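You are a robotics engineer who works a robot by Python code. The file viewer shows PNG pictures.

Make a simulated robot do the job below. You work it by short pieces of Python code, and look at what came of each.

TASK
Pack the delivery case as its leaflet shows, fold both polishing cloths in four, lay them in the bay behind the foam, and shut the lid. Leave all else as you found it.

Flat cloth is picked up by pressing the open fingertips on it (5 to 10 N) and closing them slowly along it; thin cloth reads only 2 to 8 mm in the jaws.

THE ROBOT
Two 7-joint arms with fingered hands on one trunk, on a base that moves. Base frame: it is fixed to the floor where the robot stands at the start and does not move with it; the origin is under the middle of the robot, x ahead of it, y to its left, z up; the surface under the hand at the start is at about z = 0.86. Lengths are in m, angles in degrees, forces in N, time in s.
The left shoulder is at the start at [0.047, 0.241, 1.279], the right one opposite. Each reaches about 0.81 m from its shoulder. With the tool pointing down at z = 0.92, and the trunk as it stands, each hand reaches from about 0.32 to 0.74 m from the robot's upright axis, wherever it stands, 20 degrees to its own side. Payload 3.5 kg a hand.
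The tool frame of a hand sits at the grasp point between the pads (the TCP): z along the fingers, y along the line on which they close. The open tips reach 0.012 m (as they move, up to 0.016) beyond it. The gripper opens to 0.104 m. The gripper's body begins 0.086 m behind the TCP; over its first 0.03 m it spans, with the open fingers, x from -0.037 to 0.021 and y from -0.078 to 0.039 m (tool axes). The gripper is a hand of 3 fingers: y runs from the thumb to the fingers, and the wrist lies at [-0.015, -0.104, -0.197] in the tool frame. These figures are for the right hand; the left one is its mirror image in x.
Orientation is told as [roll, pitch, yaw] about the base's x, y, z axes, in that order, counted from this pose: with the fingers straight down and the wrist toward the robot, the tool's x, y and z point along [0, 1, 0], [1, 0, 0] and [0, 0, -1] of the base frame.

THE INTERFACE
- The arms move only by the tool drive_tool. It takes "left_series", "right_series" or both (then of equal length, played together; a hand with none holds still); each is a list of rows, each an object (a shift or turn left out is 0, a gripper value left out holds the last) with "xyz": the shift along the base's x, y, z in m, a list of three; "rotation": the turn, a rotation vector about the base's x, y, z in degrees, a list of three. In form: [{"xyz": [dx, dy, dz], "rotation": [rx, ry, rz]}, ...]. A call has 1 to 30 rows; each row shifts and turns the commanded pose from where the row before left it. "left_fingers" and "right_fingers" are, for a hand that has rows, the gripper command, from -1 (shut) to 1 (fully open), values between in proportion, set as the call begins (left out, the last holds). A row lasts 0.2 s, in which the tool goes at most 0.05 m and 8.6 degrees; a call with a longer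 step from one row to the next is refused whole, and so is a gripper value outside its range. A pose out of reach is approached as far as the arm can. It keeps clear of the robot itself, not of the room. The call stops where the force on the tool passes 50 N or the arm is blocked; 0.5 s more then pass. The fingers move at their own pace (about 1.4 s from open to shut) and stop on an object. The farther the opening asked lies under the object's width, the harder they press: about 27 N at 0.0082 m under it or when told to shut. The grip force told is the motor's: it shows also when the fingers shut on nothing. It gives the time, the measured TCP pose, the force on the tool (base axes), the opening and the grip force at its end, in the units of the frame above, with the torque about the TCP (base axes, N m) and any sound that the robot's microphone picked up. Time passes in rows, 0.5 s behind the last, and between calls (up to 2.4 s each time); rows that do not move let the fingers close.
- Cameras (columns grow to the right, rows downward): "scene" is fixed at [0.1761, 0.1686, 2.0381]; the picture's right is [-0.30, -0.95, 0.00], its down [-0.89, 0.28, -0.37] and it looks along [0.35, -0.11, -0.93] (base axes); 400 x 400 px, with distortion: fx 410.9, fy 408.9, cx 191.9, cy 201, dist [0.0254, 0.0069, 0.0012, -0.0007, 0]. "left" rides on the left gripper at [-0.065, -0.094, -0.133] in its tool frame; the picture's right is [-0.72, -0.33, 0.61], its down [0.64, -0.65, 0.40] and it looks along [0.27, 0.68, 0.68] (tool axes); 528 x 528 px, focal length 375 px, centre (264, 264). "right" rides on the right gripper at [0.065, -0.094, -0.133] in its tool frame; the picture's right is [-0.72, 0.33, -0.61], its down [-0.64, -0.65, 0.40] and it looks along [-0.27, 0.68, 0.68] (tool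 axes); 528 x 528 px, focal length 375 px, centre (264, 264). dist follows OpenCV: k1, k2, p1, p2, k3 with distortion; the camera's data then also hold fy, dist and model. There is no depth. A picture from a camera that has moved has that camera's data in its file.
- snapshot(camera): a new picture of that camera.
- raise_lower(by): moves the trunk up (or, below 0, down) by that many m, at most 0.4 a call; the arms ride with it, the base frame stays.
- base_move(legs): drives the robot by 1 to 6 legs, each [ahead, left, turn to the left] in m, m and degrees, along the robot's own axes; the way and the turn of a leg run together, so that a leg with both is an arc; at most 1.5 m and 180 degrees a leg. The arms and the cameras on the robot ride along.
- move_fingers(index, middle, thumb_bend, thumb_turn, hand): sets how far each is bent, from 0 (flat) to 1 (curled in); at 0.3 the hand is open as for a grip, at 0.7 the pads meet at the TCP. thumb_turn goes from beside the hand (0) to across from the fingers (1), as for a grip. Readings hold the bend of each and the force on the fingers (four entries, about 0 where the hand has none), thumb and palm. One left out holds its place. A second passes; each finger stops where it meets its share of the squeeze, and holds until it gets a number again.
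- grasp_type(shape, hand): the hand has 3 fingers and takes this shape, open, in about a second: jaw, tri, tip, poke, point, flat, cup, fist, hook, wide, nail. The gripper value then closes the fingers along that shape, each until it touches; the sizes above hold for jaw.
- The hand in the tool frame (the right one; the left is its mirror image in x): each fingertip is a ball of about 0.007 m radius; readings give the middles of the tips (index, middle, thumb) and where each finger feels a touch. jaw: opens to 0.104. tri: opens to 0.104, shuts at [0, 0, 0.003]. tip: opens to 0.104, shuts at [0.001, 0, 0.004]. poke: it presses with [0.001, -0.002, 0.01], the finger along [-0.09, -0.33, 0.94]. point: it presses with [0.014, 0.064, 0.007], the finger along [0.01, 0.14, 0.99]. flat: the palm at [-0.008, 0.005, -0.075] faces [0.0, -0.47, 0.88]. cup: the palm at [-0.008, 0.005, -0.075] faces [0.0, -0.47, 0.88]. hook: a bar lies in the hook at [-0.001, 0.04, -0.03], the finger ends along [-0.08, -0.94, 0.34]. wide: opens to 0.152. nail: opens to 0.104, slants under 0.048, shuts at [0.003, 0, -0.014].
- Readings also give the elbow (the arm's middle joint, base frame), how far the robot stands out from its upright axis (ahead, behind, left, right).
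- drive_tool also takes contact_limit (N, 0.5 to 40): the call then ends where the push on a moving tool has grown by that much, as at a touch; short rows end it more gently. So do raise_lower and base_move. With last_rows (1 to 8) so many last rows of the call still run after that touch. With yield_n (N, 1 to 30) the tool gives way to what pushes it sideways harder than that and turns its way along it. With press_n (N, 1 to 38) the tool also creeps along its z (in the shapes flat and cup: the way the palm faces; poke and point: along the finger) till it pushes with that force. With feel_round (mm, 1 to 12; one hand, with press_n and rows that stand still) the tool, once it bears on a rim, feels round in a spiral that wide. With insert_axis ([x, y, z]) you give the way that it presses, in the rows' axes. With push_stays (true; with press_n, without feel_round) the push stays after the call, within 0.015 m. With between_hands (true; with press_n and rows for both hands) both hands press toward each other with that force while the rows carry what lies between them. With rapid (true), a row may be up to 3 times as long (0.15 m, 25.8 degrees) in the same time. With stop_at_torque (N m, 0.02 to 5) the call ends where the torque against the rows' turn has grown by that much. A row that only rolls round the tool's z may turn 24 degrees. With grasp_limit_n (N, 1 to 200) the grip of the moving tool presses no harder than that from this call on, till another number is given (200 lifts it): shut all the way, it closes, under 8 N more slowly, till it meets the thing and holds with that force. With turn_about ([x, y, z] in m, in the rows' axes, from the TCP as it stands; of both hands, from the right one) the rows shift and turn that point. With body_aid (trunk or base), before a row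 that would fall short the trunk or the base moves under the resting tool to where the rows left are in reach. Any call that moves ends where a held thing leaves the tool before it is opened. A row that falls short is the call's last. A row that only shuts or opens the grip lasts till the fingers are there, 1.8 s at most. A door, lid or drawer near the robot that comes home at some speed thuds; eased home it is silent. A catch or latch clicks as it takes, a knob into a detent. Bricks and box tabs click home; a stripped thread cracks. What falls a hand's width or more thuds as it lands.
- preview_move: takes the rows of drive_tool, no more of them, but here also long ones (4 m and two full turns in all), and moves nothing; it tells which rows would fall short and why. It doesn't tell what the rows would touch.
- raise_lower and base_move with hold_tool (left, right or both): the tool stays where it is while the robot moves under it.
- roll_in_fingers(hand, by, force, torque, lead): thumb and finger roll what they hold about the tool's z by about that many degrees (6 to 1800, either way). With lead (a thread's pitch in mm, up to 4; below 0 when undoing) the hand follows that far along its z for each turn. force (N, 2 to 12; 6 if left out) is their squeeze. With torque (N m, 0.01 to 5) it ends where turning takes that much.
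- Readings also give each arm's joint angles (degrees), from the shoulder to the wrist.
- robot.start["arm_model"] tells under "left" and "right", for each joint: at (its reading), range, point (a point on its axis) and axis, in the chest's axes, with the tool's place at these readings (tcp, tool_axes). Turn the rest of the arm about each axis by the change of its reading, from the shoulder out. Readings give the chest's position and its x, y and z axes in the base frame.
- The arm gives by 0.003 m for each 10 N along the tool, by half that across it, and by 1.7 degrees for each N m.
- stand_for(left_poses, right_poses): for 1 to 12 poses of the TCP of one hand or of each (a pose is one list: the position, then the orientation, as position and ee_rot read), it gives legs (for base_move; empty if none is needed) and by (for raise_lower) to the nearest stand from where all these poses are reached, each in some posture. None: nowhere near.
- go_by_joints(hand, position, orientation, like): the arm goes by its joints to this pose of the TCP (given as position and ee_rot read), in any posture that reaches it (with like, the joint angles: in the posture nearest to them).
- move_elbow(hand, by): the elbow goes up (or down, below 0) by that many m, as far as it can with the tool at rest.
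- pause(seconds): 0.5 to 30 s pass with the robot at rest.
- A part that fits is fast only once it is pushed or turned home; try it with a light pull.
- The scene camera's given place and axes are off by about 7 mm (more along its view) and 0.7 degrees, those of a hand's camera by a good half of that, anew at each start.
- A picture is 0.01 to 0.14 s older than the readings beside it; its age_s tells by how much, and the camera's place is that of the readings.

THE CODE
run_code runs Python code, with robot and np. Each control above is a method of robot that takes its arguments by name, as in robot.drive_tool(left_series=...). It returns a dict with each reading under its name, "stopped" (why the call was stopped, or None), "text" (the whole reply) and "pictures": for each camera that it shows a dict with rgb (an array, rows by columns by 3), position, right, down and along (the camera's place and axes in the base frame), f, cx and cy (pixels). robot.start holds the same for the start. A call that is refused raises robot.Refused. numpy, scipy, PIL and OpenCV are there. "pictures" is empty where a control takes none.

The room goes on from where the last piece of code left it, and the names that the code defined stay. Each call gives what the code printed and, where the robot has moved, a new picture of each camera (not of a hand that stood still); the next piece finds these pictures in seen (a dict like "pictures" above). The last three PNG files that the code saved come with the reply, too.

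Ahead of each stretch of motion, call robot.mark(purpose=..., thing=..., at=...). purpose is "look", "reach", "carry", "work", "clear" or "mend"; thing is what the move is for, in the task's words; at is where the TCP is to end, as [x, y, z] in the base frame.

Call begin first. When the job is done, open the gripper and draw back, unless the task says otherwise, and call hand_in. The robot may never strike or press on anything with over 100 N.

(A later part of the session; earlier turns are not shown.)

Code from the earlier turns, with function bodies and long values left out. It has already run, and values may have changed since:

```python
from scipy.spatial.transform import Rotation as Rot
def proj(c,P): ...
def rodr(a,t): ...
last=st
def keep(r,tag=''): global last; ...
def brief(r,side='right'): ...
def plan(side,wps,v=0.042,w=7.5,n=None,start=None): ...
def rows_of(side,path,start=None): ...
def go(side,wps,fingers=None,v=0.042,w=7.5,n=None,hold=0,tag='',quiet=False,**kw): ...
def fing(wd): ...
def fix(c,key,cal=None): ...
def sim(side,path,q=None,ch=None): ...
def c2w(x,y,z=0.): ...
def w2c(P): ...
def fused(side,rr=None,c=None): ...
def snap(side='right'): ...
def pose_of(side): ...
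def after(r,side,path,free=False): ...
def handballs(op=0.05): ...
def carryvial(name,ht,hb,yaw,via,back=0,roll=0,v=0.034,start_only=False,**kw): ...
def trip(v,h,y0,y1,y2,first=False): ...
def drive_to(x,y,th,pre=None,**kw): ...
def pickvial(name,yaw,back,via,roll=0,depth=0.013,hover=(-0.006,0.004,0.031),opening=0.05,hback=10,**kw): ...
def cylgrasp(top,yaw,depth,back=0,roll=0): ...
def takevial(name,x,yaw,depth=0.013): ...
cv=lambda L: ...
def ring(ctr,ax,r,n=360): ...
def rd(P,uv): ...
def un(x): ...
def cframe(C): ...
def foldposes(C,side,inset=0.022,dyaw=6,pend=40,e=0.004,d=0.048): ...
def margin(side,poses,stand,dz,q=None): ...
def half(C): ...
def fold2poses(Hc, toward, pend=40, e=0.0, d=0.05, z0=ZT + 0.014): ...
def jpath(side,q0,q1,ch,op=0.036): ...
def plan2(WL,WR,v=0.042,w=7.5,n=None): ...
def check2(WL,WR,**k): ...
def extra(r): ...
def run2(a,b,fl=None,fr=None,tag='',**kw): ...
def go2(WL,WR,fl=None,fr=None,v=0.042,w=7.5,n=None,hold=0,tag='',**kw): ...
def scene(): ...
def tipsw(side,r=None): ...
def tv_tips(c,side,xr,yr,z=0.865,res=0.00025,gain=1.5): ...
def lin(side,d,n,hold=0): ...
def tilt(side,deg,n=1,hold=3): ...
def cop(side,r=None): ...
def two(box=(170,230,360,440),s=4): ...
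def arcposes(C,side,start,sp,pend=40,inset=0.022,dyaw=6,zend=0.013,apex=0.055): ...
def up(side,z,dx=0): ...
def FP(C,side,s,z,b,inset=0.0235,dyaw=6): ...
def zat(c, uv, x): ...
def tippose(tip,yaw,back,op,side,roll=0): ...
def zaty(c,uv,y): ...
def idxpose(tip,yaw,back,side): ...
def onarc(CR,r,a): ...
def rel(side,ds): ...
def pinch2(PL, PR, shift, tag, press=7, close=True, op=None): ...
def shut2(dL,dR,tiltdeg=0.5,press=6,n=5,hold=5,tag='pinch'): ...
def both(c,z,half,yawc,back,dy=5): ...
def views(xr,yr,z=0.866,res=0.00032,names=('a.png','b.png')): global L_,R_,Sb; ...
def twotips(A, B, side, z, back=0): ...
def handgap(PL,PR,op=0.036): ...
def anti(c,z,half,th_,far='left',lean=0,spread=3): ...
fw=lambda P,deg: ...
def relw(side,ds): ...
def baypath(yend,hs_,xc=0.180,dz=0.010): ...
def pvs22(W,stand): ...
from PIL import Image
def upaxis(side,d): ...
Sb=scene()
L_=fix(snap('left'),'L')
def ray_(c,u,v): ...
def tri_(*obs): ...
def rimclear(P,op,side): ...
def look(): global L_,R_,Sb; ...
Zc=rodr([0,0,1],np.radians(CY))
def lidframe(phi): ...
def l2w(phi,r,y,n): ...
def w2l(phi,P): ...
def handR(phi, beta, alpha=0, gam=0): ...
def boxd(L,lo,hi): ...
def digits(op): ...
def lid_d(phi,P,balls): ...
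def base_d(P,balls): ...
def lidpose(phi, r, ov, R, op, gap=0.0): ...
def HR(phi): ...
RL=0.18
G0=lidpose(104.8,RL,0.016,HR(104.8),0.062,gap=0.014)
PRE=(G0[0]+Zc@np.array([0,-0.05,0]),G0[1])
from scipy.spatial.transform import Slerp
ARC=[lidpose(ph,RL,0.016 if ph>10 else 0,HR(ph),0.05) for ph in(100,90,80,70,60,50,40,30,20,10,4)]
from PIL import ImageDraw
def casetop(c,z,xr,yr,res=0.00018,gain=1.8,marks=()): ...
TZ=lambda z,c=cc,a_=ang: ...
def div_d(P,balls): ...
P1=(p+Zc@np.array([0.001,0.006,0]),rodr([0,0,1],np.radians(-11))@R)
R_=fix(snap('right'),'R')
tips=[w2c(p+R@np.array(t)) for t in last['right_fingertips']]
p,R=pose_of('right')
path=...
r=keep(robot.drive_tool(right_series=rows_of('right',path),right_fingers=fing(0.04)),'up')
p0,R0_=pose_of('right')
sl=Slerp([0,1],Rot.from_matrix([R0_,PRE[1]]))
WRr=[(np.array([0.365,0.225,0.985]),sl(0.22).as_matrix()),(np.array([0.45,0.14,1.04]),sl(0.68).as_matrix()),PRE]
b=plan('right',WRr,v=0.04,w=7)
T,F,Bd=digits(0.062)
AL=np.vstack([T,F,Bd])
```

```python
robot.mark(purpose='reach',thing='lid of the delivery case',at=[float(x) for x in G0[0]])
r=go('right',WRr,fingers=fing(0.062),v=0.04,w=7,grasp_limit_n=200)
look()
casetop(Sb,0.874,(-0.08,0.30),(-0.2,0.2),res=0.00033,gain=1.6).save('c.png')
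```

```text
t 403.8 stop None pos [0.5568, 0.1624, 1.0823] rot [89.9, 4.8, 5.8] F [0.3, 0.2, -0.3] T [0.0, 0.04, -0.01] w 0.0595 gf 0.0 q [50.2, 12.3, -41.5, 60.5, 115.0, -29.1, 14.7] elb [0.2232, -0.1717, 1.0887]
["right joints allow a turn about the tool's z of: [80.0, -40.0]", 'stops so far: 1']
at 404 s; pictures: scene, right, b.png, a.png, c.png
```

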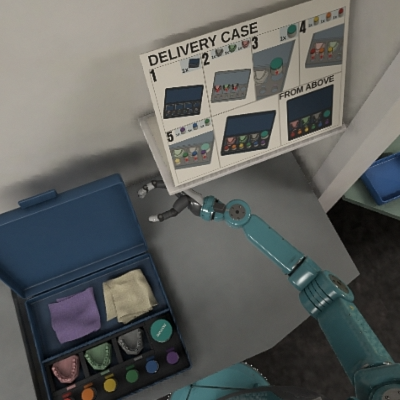

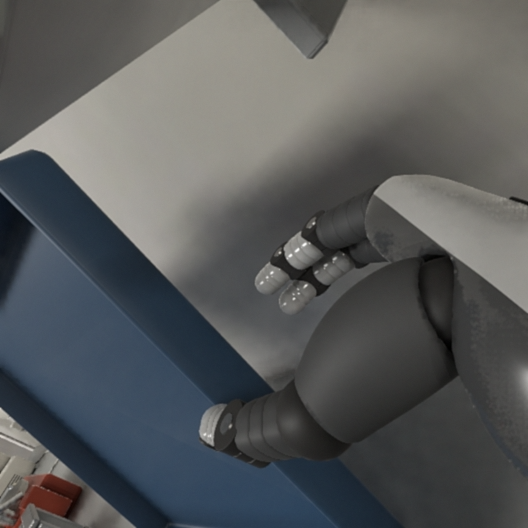

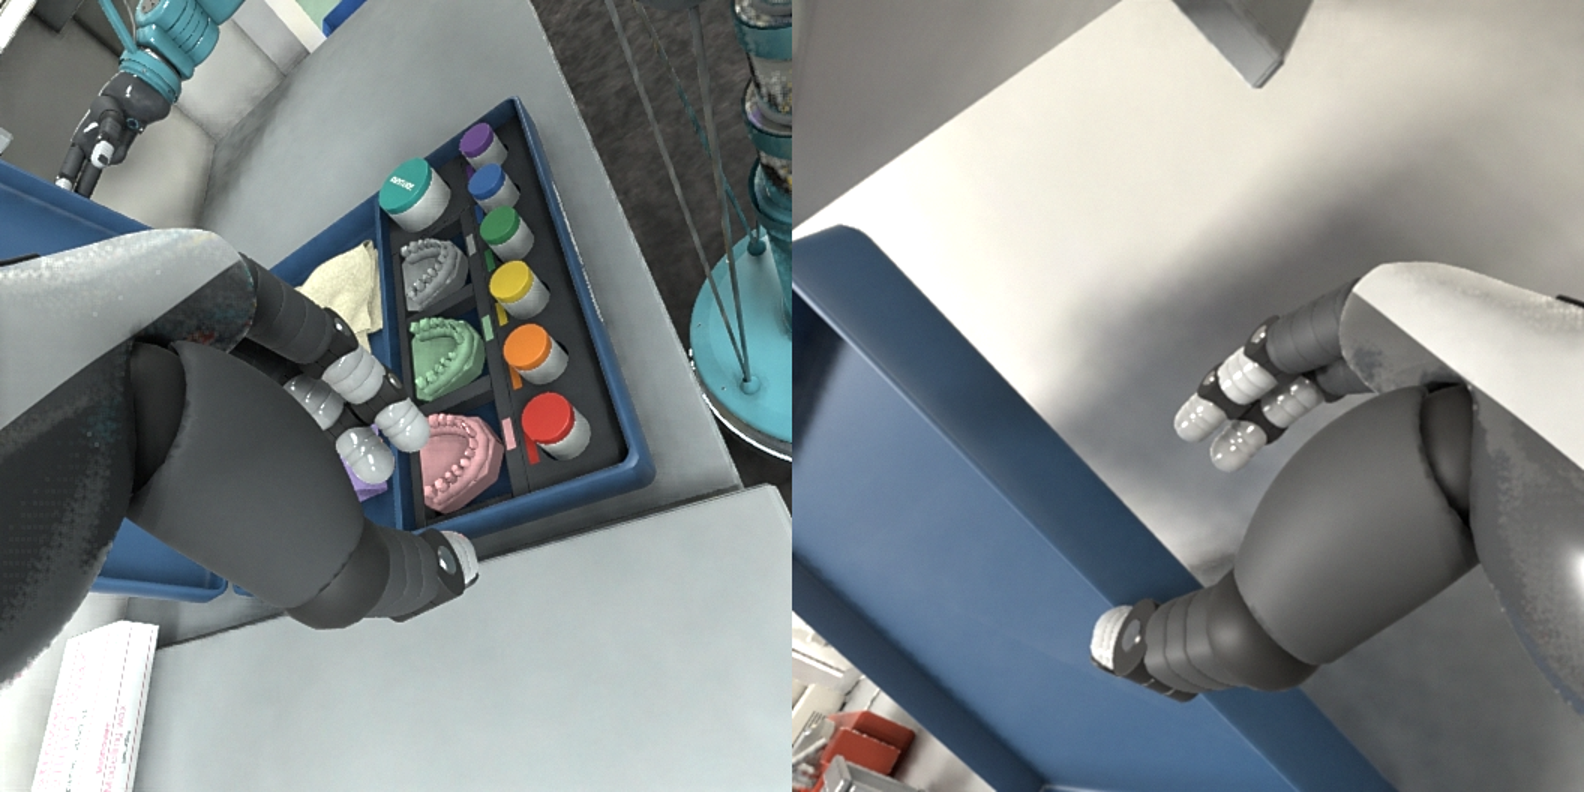

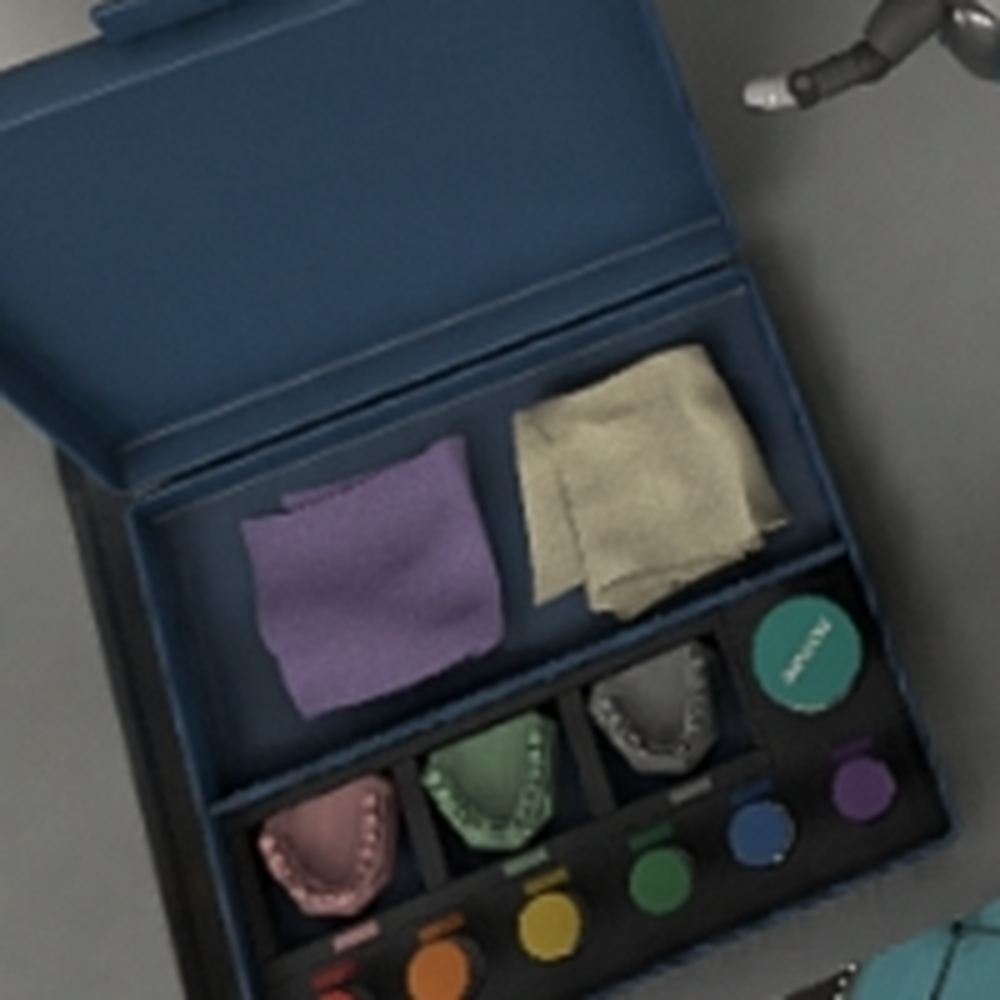

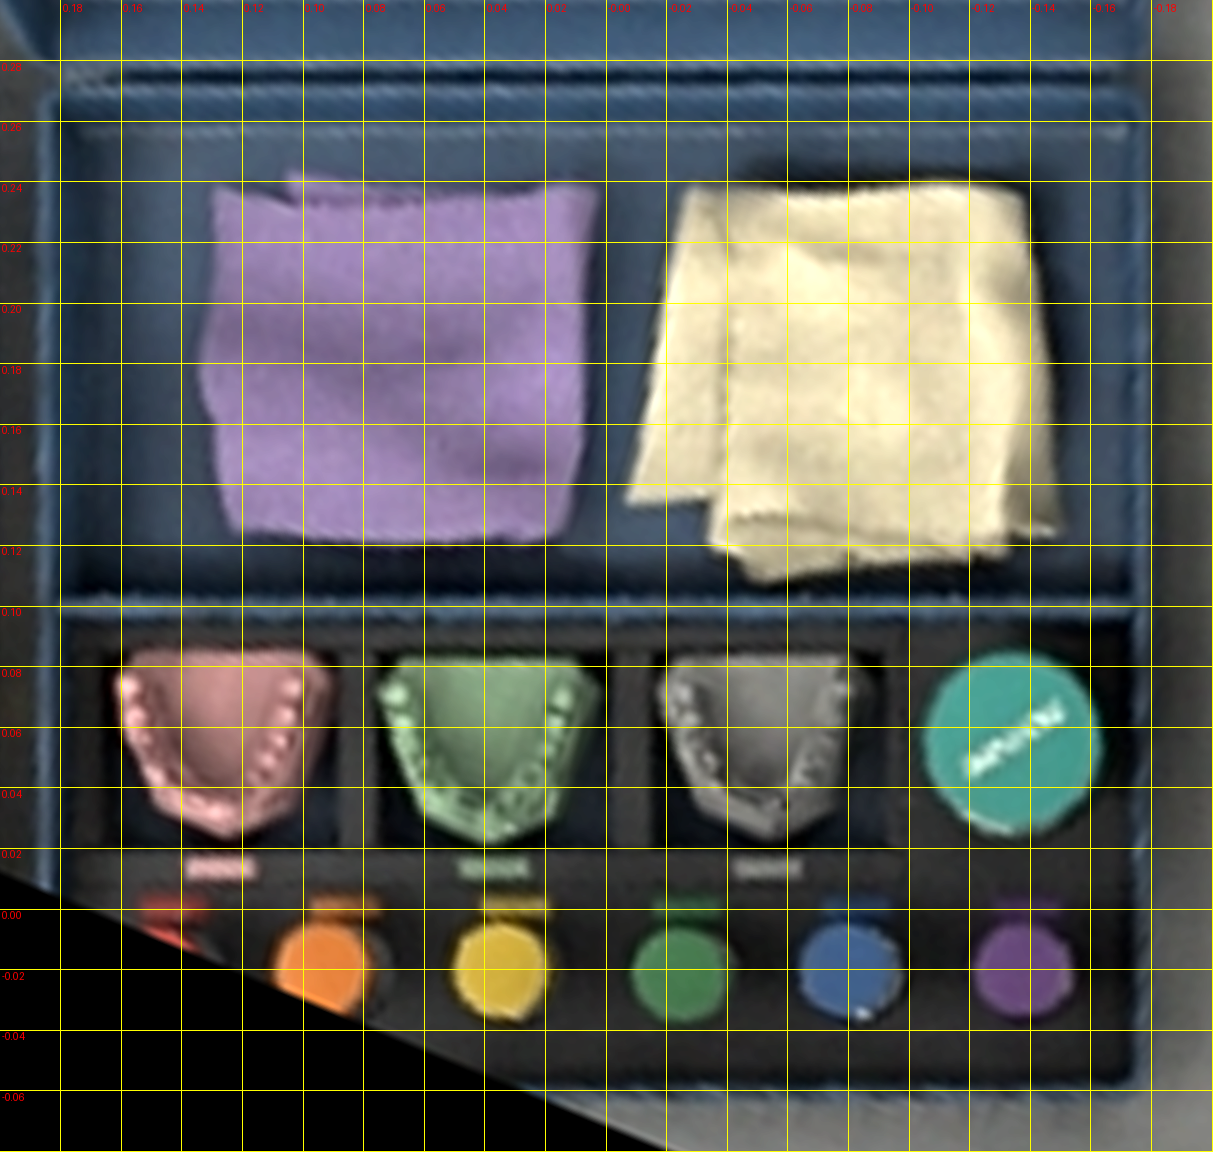

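```python
def overlay(c,lines,box=None,s=2,gain=1.6):
    box=box or (0,0,c['rgb'].shape[1],c['rgb'].shape[0])
    I=Image.fromarray(np.clip(c['rgb']*gain,0,255).astype(np.uint8)).crop(box); I=I.resize((int(I.width*s),int(I.height*s)),Image.BICUBIC); D=ImageDraw.Draw(I)
    for A,B,col in lines:
        P=np.linspace(A,B,40); P=P[(P-np.array(c['position']))@np.array(c['along'])>0.03]
        if len(P)<2: continue
        uv=np.array(proj(c,P)); uv=uv if uv.shape[-1]==2 else uv.T
        for u,v in uv: x=(u+0.5-box[0])*s; y=(v+0.5-box[1])*s; D.ellipse([x-1.3,y-1.3,x+1.3,y+1.3],fill=col)
    return I
def lidlines(phi):
    L=[]
    for y in(-0.178,0.178):
        L+=[(l2w(phi,0,y,0),l2w(phi,0.33,y,0),'yellow'),(l2w(phi,0,y,0.033),l2w(phi,0.33,y,0.033),'red'),(c2w(-0.063,y,0.905),c2w(0.267,y,0.905),'lime')]
    L+=[(l2w(phi,0.33,-0.178,0),l2w(phi,0.33,0.178,0),'yellow'),(l2w(phi,0.33,-0.178,0.033),l2w(phi,0.33,0.178,0.033),'red'),(c2w(-0.063,-0.178,0.905),c2w(-0.063,0.178,0.905),'lime')]
    return L
overlay(R_,lidlines(104.8)).save('a.png'); overlay(Sb,lidlines(104.8),(0,160,210,400),4.5).save('b.png'); overlay(L_,lidlines(104.8)).save('c.png')
```

```text
at 404 s; pictures: a.png, b.png, c.png
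```

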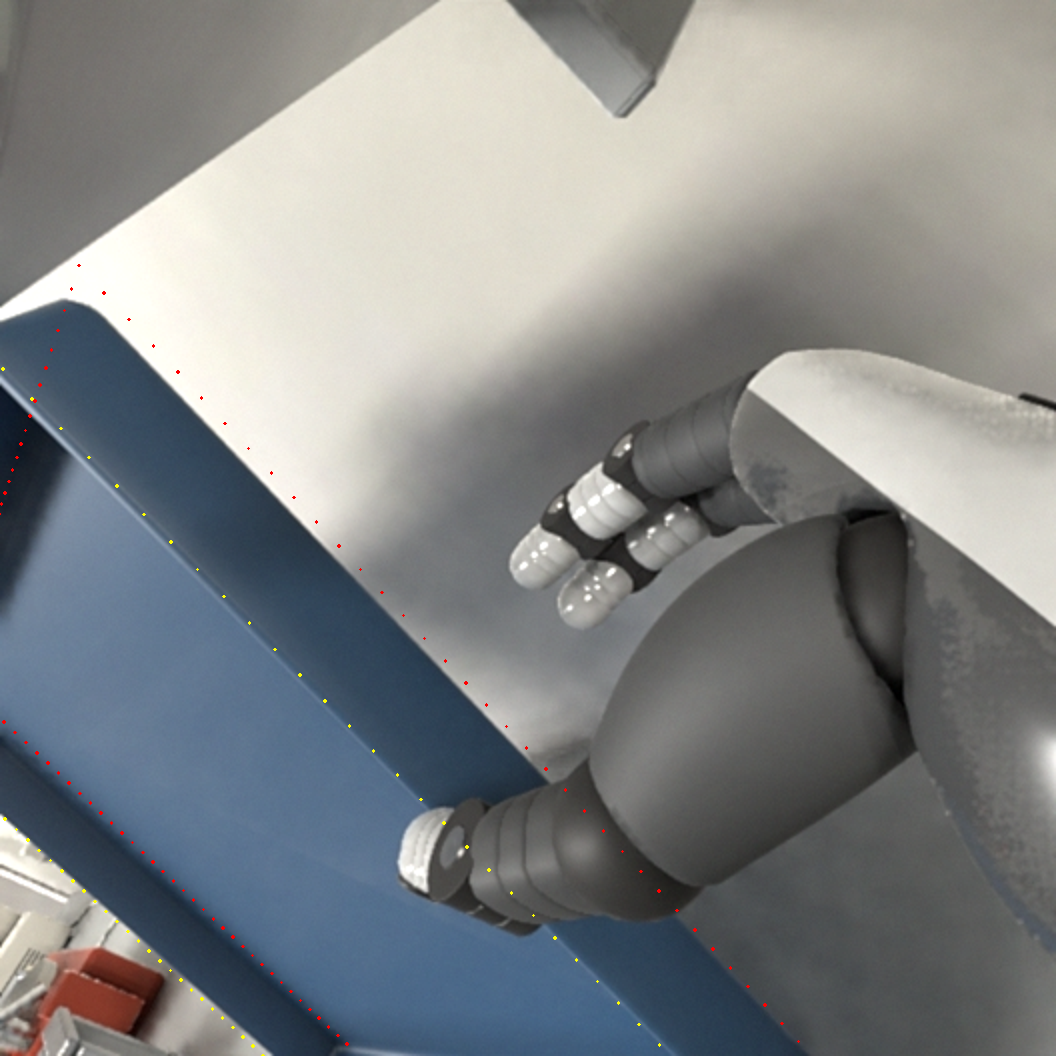

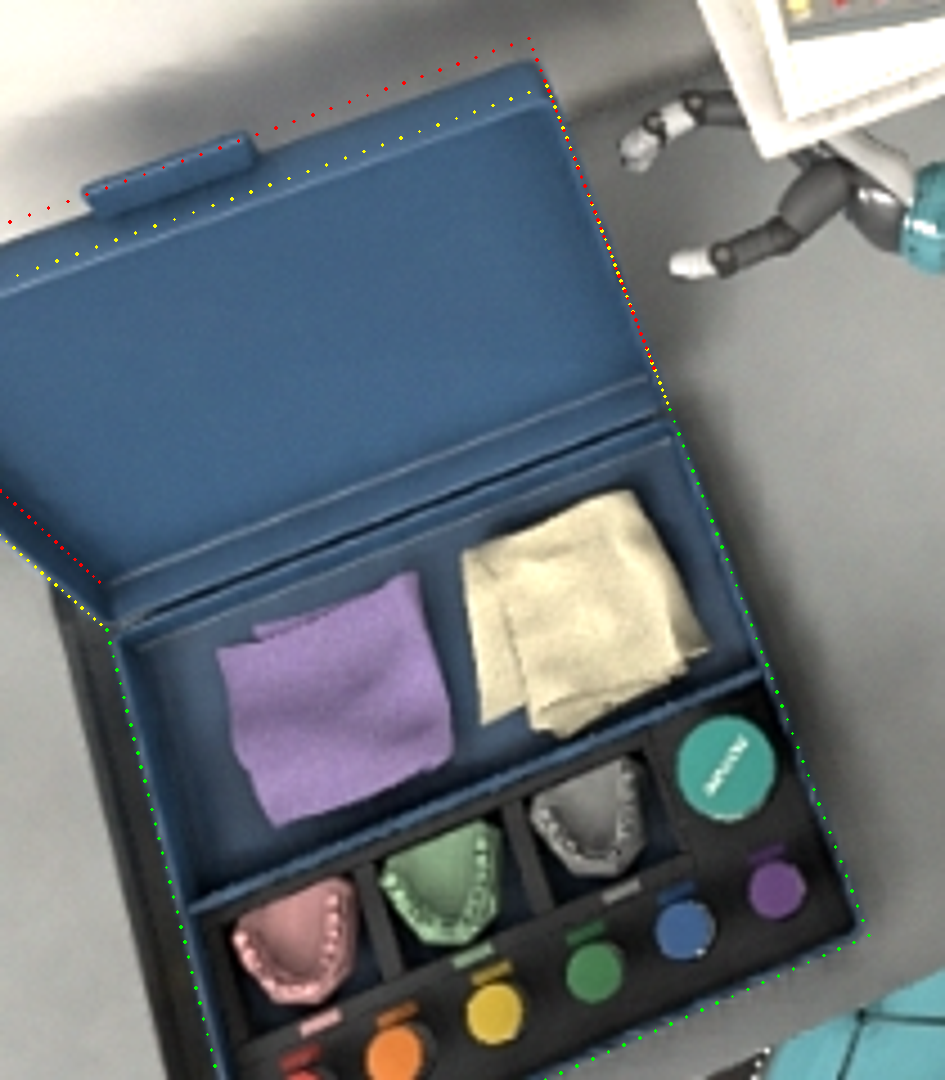

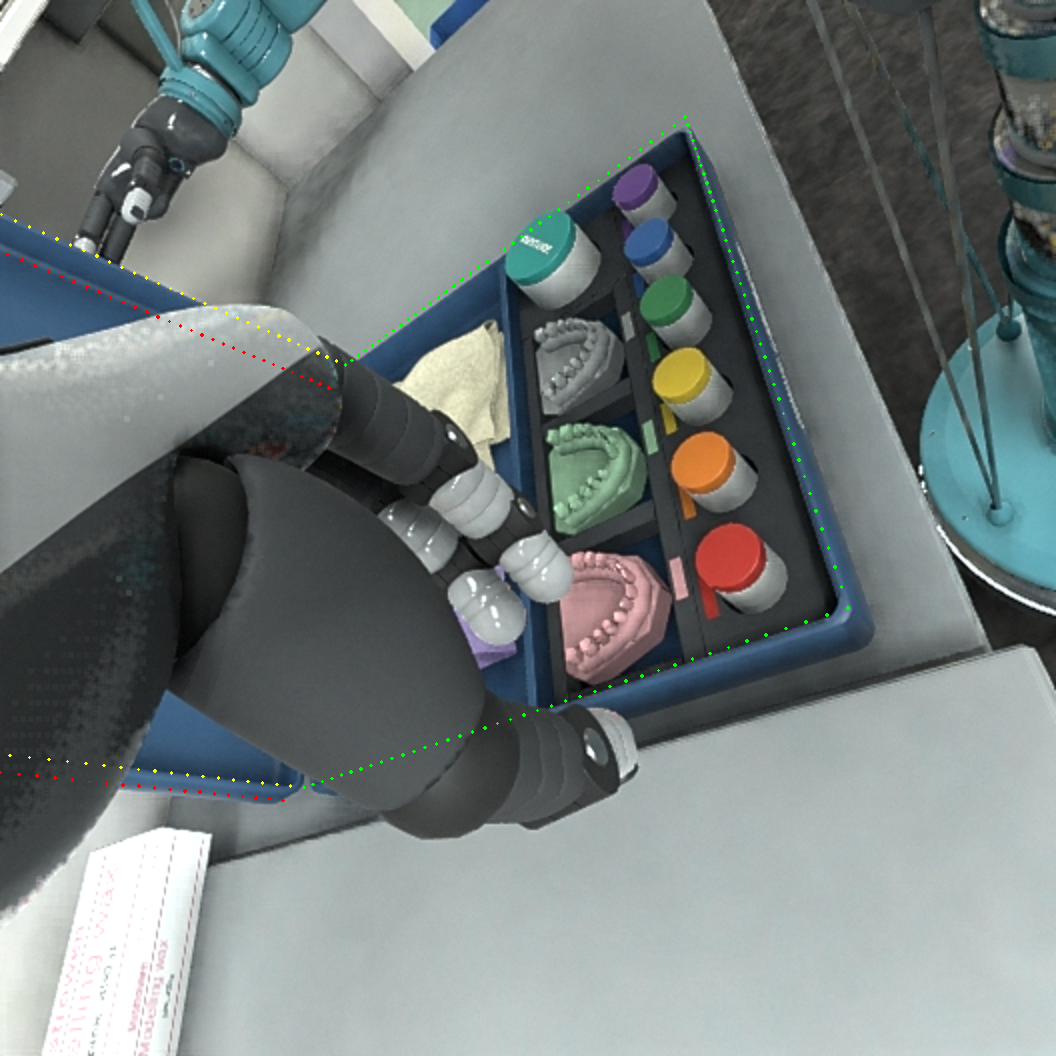

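```python
HZ=0.9035
def lid_d(phi,P,balls):
    p,R=P; L=np.array([w2l(phi,p+R@b[:3]) for b in balls]); return float((boxd(L,(0,-0.178,0),(0.328,0.178,0.030))-balls[:,3]).min())
BL=handballs(0.031).copy(); BL[:,0]*=-1
print('left',min((round(lid_d(ph,fused('left'),BL),4),ph) for ph in range(0,106,2)))
for ph in(104.8,90,75,60,45,30,20,12,8):
    o=[]
    for op in(0.038,0.044,0.05,0.056):
        T,F,Bd=digits(op); P=lidpose(ph,RL,0.016 if ph>25 else 0.010 if ph>10 else 0.004,HR(ph),op); o.append(round(lid_d(ph,P,F),4))
    AL=np.vstack([T,F,Bd]); print(ph,o,np.round(base_d(P,AL),4),div_d(P,AL),round(lid_d(ph,P,Bd),3))
G0=lidpose(104.8,RL,0.016,HR(104.8),0.0595,gap=0.0135); T,F,Bd=digits(0.0595); print(lid_d(104.8,G0,T),lid_d(104.8,G0,F),G0[0],pose_of('right')[0])
```

```text
left (0.011, 34)
104.8 [0.0032, 0.0091, 0.015, 0.0209] [0.1636 0.1618] 0.2328 0.059
90 [0.0025, 0.0085, 0.0144, 0.0203] [0.1681 0.1596] 0.2195 0.055
75 [0.0008, 0.0067, 0.0126, 0.0185] [0.1605 0.1536] 0.1914 0.052
60 [-0.0015, 0.0043, 0.01, 0.0158] [0.139  0.1424] 0.1501 0.048
45 [-0.0044, 0.0012, 0.0069, 0.0125] [0.1065 0.1251] 0.1039 0.044
30 [-0.0079, -0.0024, 0.003, 0.0085] [0.0653 0.101 ] 0.0555 0.041
20 [-0.0077, -0.0024, 0.0029, 0.0082] [0.037 0.081] 0.0256 0.045
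12 [-0.0098, -0.0047, 0.0005, 0.0056] [0.0114 0.0554] 0.0014 0.043
8 [-0.0075, -0.0024, 0.0027, 0.0077] [0.0018 0.0458] 0.0008 0.049
0.013499999925494164 0.010846583302494148 [0.55048898 0.21163515 1.08018958] [0.5568039  0.16231103 1.08177658]
at 404 s; pictures: none, as the robot has not moved
```

```python
r=go2(relw('left',[[-0.012,0.025,0]]),[G0],v=0.016)
robot.mark(purpose='work',thing='lid of the delivery case: shut it',at=[float(x) for x in lidpose(3,RL,0,HR(3),0.056)[0]])
phs=[104.8,104,102,99,95.5,92,88.5,85,81.5,78,74.5,71,68,66]
path=[lidpose(ph,RL,0.016,HR(ph),0.044,gap=max(0,0.005*(ph-88)/17)) for ph in phs]
print(sim('right',path))
r=keep(robot.drive_tool(right_series=rows_of('right',path+[path[-1]]*2),right_fingers=fing(0.044)),'lid1'); after(r,'right',path,False); brief(r,'right'); print(r['right_fingertips'],r['right_finger forces'],r.get('right_mean force')); print(extra(r))
Sb=scene(); R_=fix(snap('right'),'R'); L_=fix(snap('left'),'L')
overlay(R_,lidlines(66)).save('a.png'); overlay(Sb,lidlines(66),(0,160,210,400),4.5).save('b.png')
```

```text
t 405.3 stop None pos [0.1475, 0.6, 1.06] rot [0.2, 0.0, -64.9] F [-1.2, 0.4, -0.3] T [0.03, -0.01, -0.01] w 0.0313 gf 0.0 q [62.3, 116.7, -76.3, 107.9, 138.3, -66.9, -91.0] elb [-0.1394, 0.623, 1.3416]
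   tips [[-0.0065, 0.022, 0.0045], [0.0113, 0.0226, 0.0043], [-0.0002, -0.0235, 0.0033]] ff [0.0, 0.0, 0.0, 0.0, 0.0, 0.0] None
t 405.3 stop None pos [0.5505, 0.212, 1.0806] rot [90.0, 4.8, 5.2] F [-0.1, 0.0, 0.6] T [-0.05, 0.01, -0.06] w 0.0595 gf 0.2 q [51.8, 7.5, -46.1, 58.7, 113.9, -23.1, 15.8] elb [0.2278, -0.1396, 1.0862]
   tips [[0.0057, 0.0376, 0.0042], [-0.0109, 0.0385, 0.0033], [0.0002, -0.0388, 0.0027]] ff [0.0, 0.0, 0.0, 0.1, 0.1, 0.1] None
['stops so far: 1']
({'wrist': 0.079, 'fore': 0.094, 'elbow': 0.257, 'hand': 0.055, 'under': 0.083}, np.float64(0.0), array([ 35.,  10., -36.,  80., 114., -35., -23.]))
t 408.8 stop None pos [0.43, 0.2061, 1.0764] rot [77.0, -28.2, 20.1] F [0.1, 0.5, 1.1] T [-0.01, 0.0, -0.01] w 0.0438 gf 0.0 q [34.8, 10.6, -35.9, 80.4, 114.3, -35.5, -23.2] elb [0.1622, -0.1672, 1.03]
[[0.006, 0.029, 0.0037], [-0.0111, 0.0284, 0.0038], [0.0001, -0.0298, 0.0024]] [0.2, 0.1, 0.0, 0.0, 0.0, 0.1] [0.35, -0.15, 0.33]
['stops so far: 1']
at 409 s; pictures: scene, right, left, a.png, b.png
```

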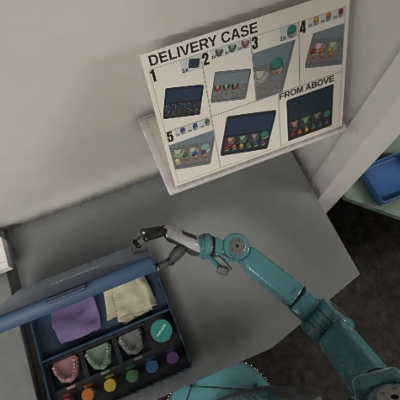

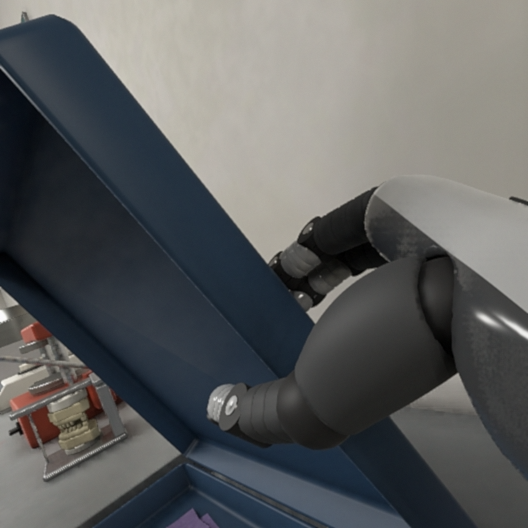

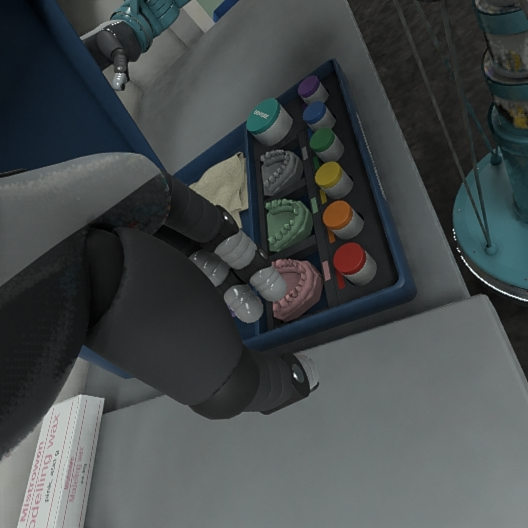

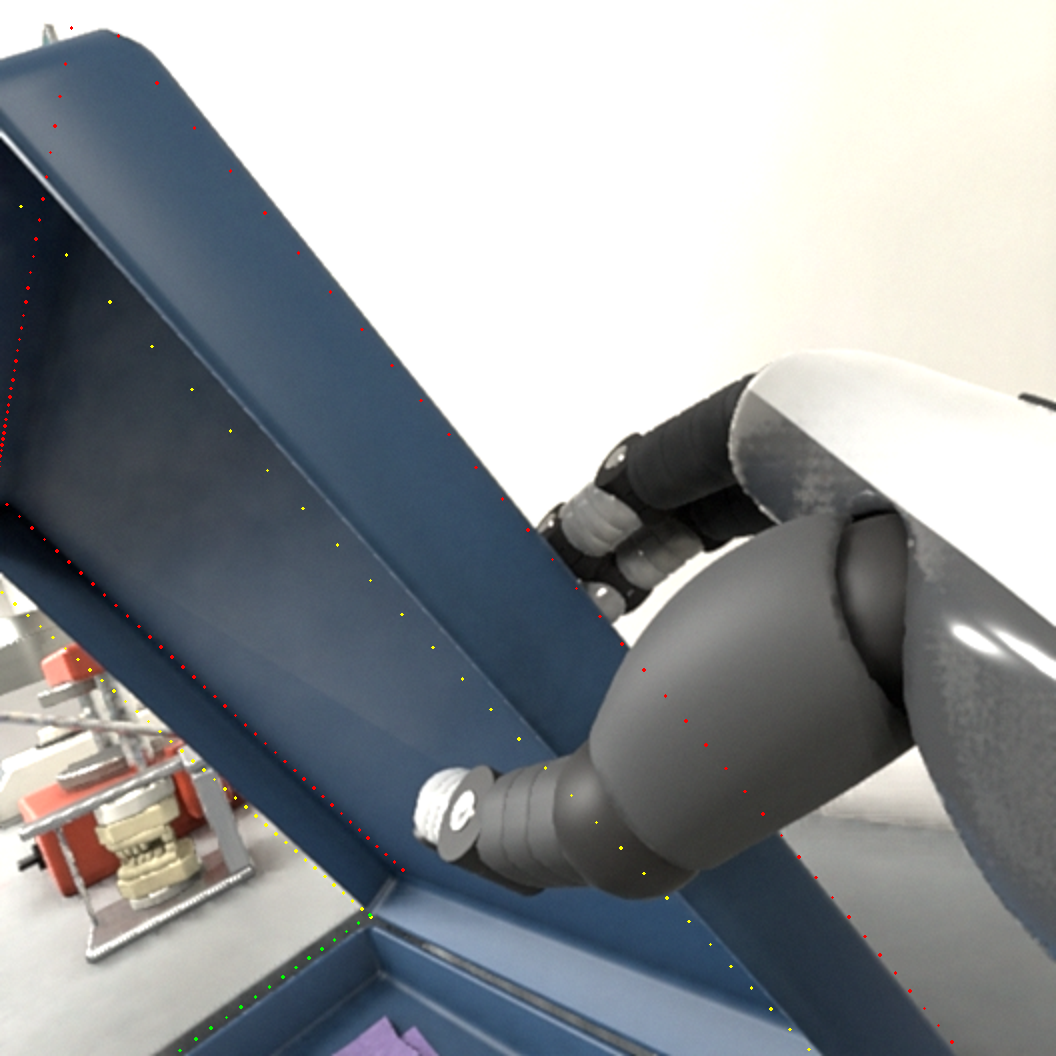

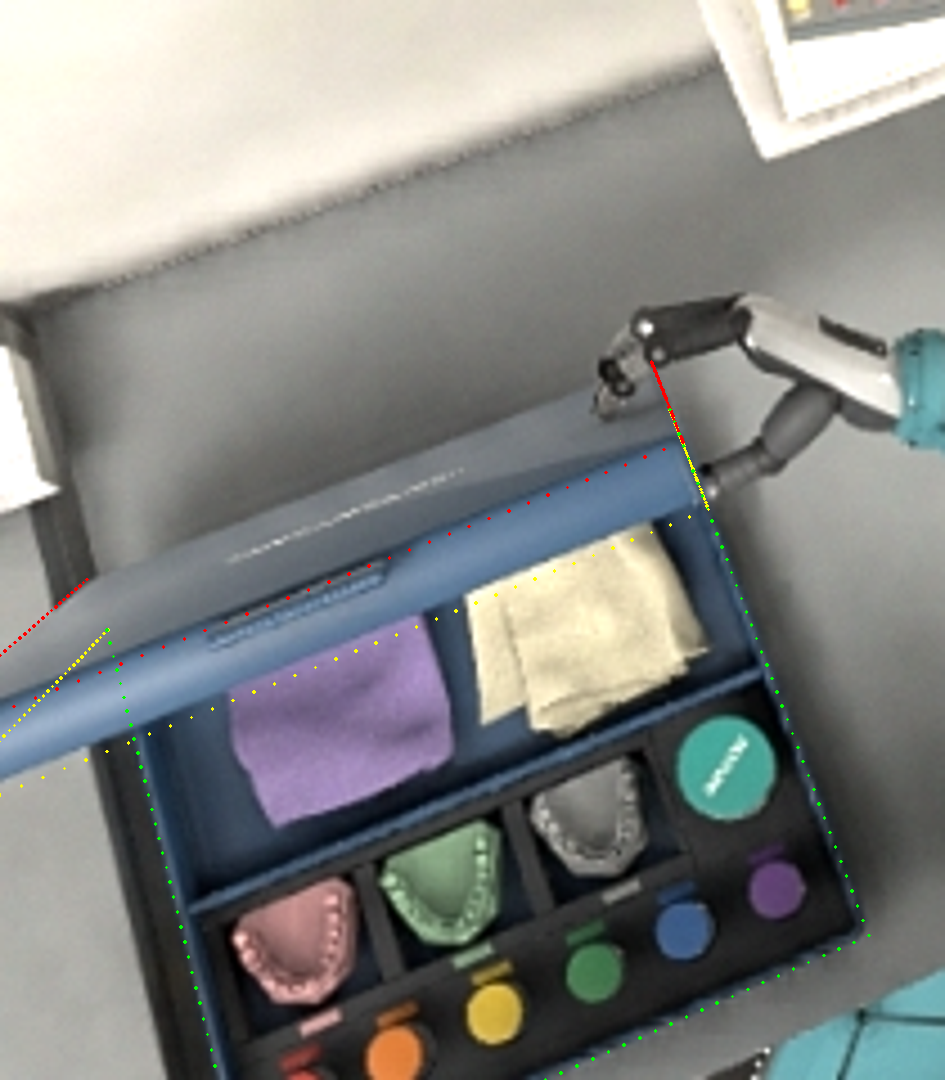

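```python
phs=[65,62.5,59,55,51,47,43,39,35,31,27,23.5,20,17,15,14]
path=[lidpose(ph,RL,float(np.interp(ph,[12,30],[0.008,0.016])),HR(ph),0.056) for ph in phs]
T,F,Bd=digits(0.056); AL=np.vstack([T,F,Bd]); print(sim('right',path),base_d(path[-1],AL),div_d(path[-1],AL))
r=keep(robot.drive_tool(right_series=rows_of('right',path+[path[-1]]*2),right_fingers=fing(0.056)),'lid2'); after(r,'right',path,False); brief(r,'right'); print(r['right_fingertips'],r['right_finger forces'],r.get('right_mean force')); print(extra(r))
Sb=scene(); R_=fix(snap('right'),'R'); L_=fix(snap('left'),'L')
overlay(R_,lidlines(14)).save('a.png'); overlay(L_,lidlines(14)).save('b.png')
```

```text
({'wrist': 0.136, 'fore': 0.147, 'elbow': 0.334, 'hand': 0.068, 'under': 0.131}, np.float64(0.0), array([ 16.,  12., -34.,  90., 108., -45., -76.])) (0.01836383046691637, 0.06236383046691641) 0.0075
t 412.6 stop None pos [0.3223, 0.1998, 0.962] rot [22.1, -55.0, 63.4] F [-1.7, -0.5, -3.0] T [0.04, -0.01, 0.01] w 0.0584 gf 0.1 q [15.9, 11.4, -33.1, 89.6, 108.3, -45.6, -76.9] elb [0.0762, -0.1771, 0.9895]
[[0.0061, 0.035, 0.0034], [-0.0109, 0.0351, 0.0044], [-0.0005, -0.0374, 0.0035]] [0.0, 0.1, 0.0, 0.0, 3.2, 0.0] [-0.75, -0.18, -2.06]
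['stops so far: 1']
at 413 s; pictures: scene, right, a.png, b.png
```

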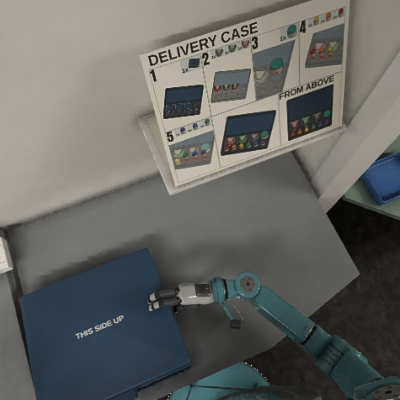

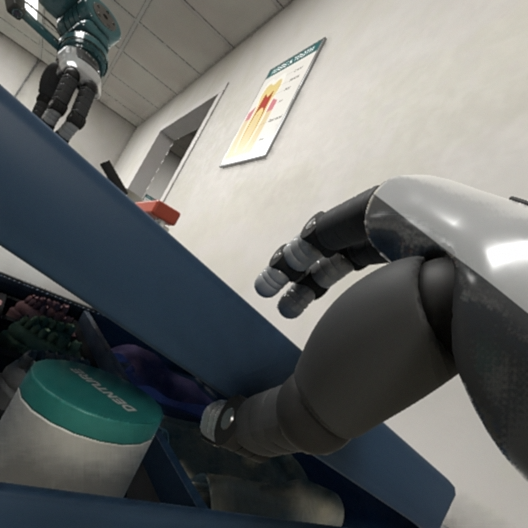

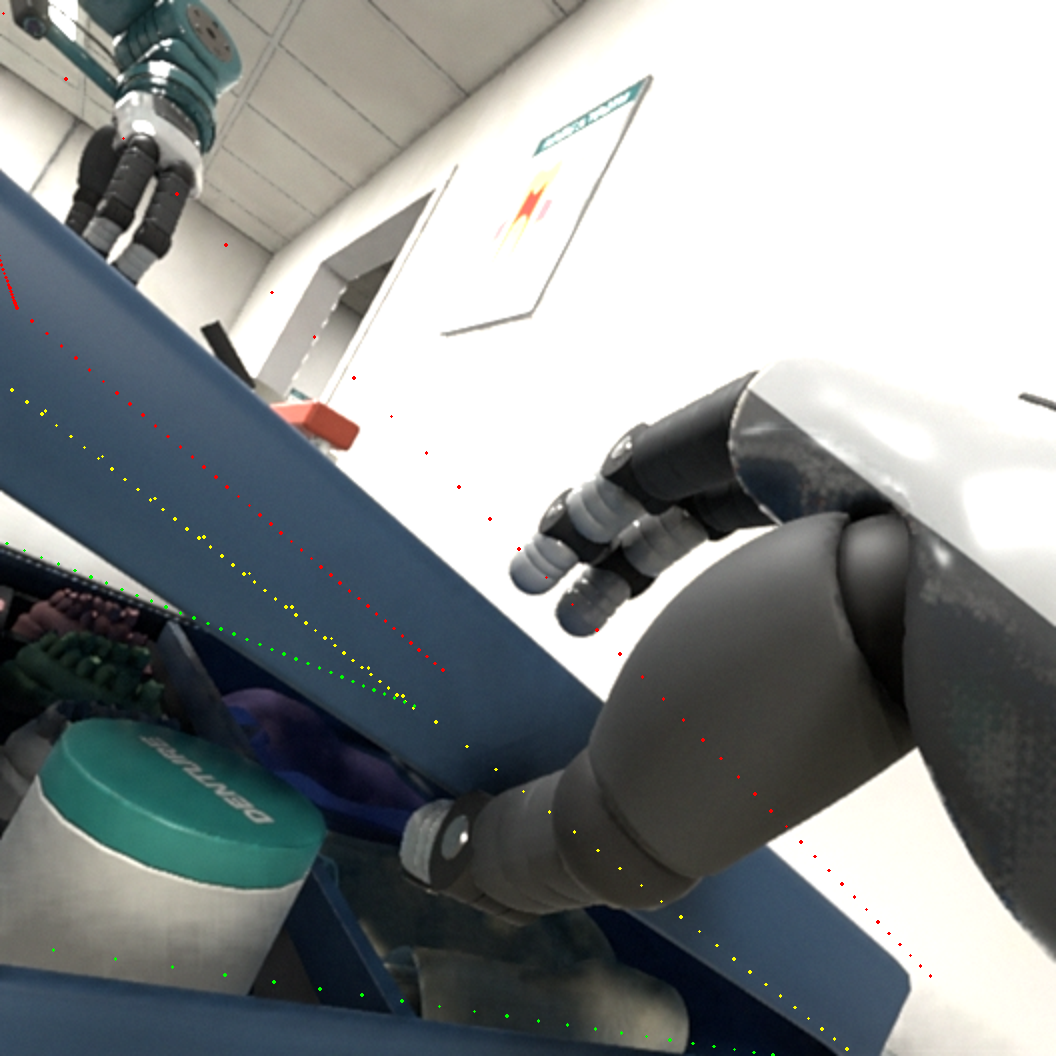

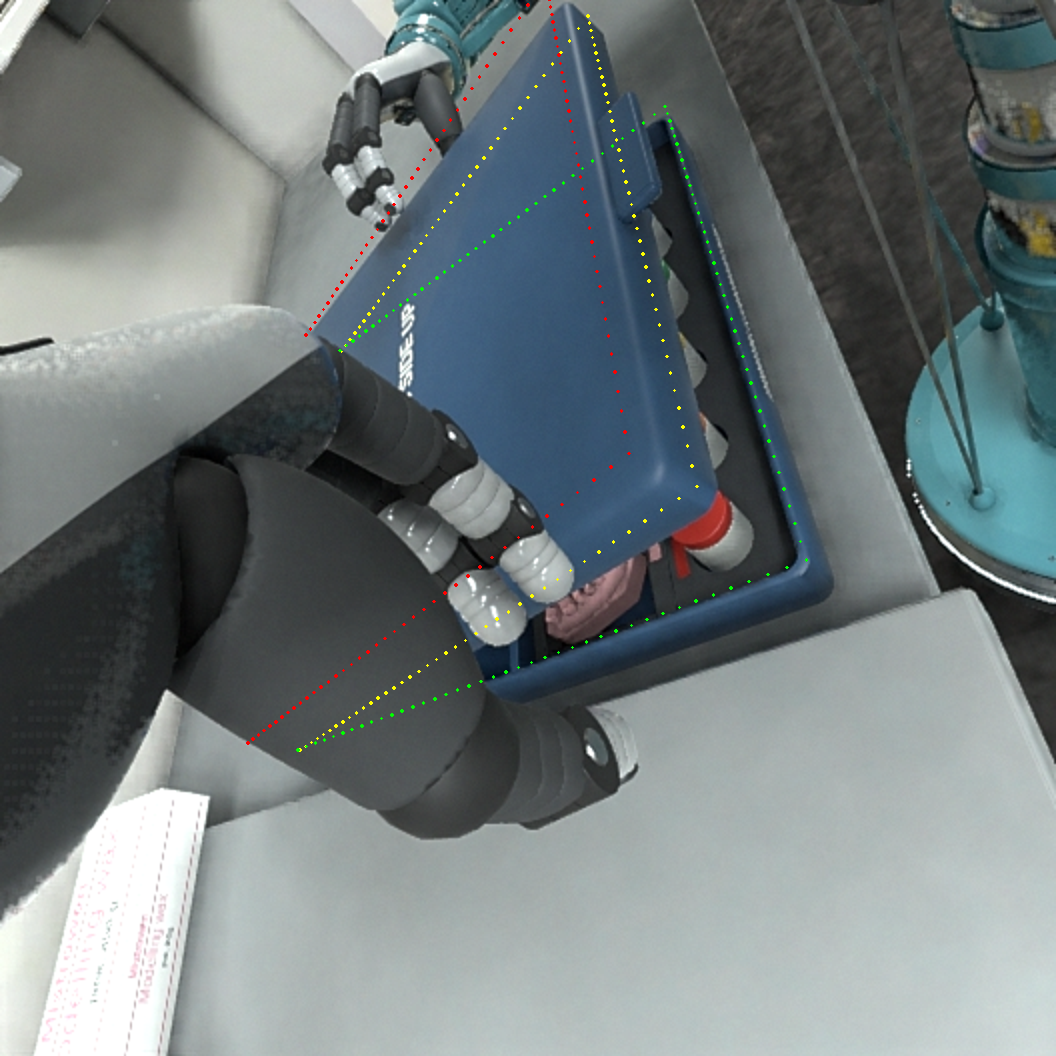

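```python
p,R=pose_of('right'); tip=np.array(last['right_fingertips'][2]); t0=w2c(p+R@tip); print(t0)
Rf=HR(6); sl=Slerp([0,1],Rot.from_matrix([R,Rf]))
pts=[(t0[1]-0.001,t0[2]-0.003,0.15),(-0.1735,t0[2]-0.009,0.45),(-0.1765,0.916,0.75),(-0.179,0.9125,1)]+[(-0.178-0.0088*np.sin(np.radians(a_)),0.902+0.0092*np.cos(np.radians(a_)),1) for a_ in(20,32,42,51,59,66,73,80,87,94)]+[(-0.1875,0.901,1),(-0.1885,0.901,1),(-0.190,0.901,1),(-0.192,0.901,1)]
path=[]
for y,z,s in pts:
    Rk=sl(s).as_matrix(); path.append((c2w(t0[0],y,z)-Rk@tip,Rk))
print(np.round(pts,4)[:5],sim('right',path),base_d(path[-1],AL),lid_d(0,path[-1],F))
r=keep(robot.drive_tool(right_series=rows_of('right',path+[path[-1]]*2)),'lid3'); after(r,'right',path,False); brief(r,'right'); print(r['right_fingertips'],r['right_finger forces'],r.get('right_mean force')); print(extra(r))
Sb=scene(); R_=fix(snap('right'),'R'); L_=fix(snap('left'),'L')
Image.fromarray(np.clip(R_['rgb']*1.8,0,255).astype(np.uint8)).resize((1056,1056),Image.BICUBIC).save('a.png'); Image.fromarray(np.clip(L_['rgb']*1.8,0,255).astype(np.uint8)).resize((1056,1056),Image.BICUBIC).save('b.png')
```

```text
[ 0.08858506 -0.17061243  0.92943477]
[[-0.1716  0.9264  0.15  ]
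 [-0.1735  0.9204  0.45  ]
 [-0.1765  0.916   0.75  ]
 [-0.179   0.9125  1.    ]
 [-0.181   0.9106  1.    ]] ({'wrist': 0.256, 'fore': 0.269, 'elbow': 0.436, 'hand': 0.223, 'under': 0.24}, np.float64(0.0), array([ 13.,  12., -31.,  88., 109., -48., -88.])) (0.004016940992182453, 0.03330022635799413) 0.017791885603611036
t 416.7 stop None pos [0.3194, 0.1814, 0.9329] rot [9.5, -55.1, 73.3] F [1.2, 0.0, 0.3] T [0.01, 0.0, 0.0] w 0.0557 gf 0.1 q [13.3, 12.4, -30.8, 88.3, 108.6, -48.4, -87.0] elb [0.0637, -0.1851, 0.988]
[[0.0061, 0.035, 0.0034], [-0.0109, 0.0351, 0.0044], [-0.0002, -0.0354, 0.003]] [0.1, 0.0, 0.0, 0.0, 0.0, 0.1] [0.17, -0.23, 0.12]
['heard: thud', 'stops so far: 1']
at 417 s; pictures: scene, right, a.png, b.png
```

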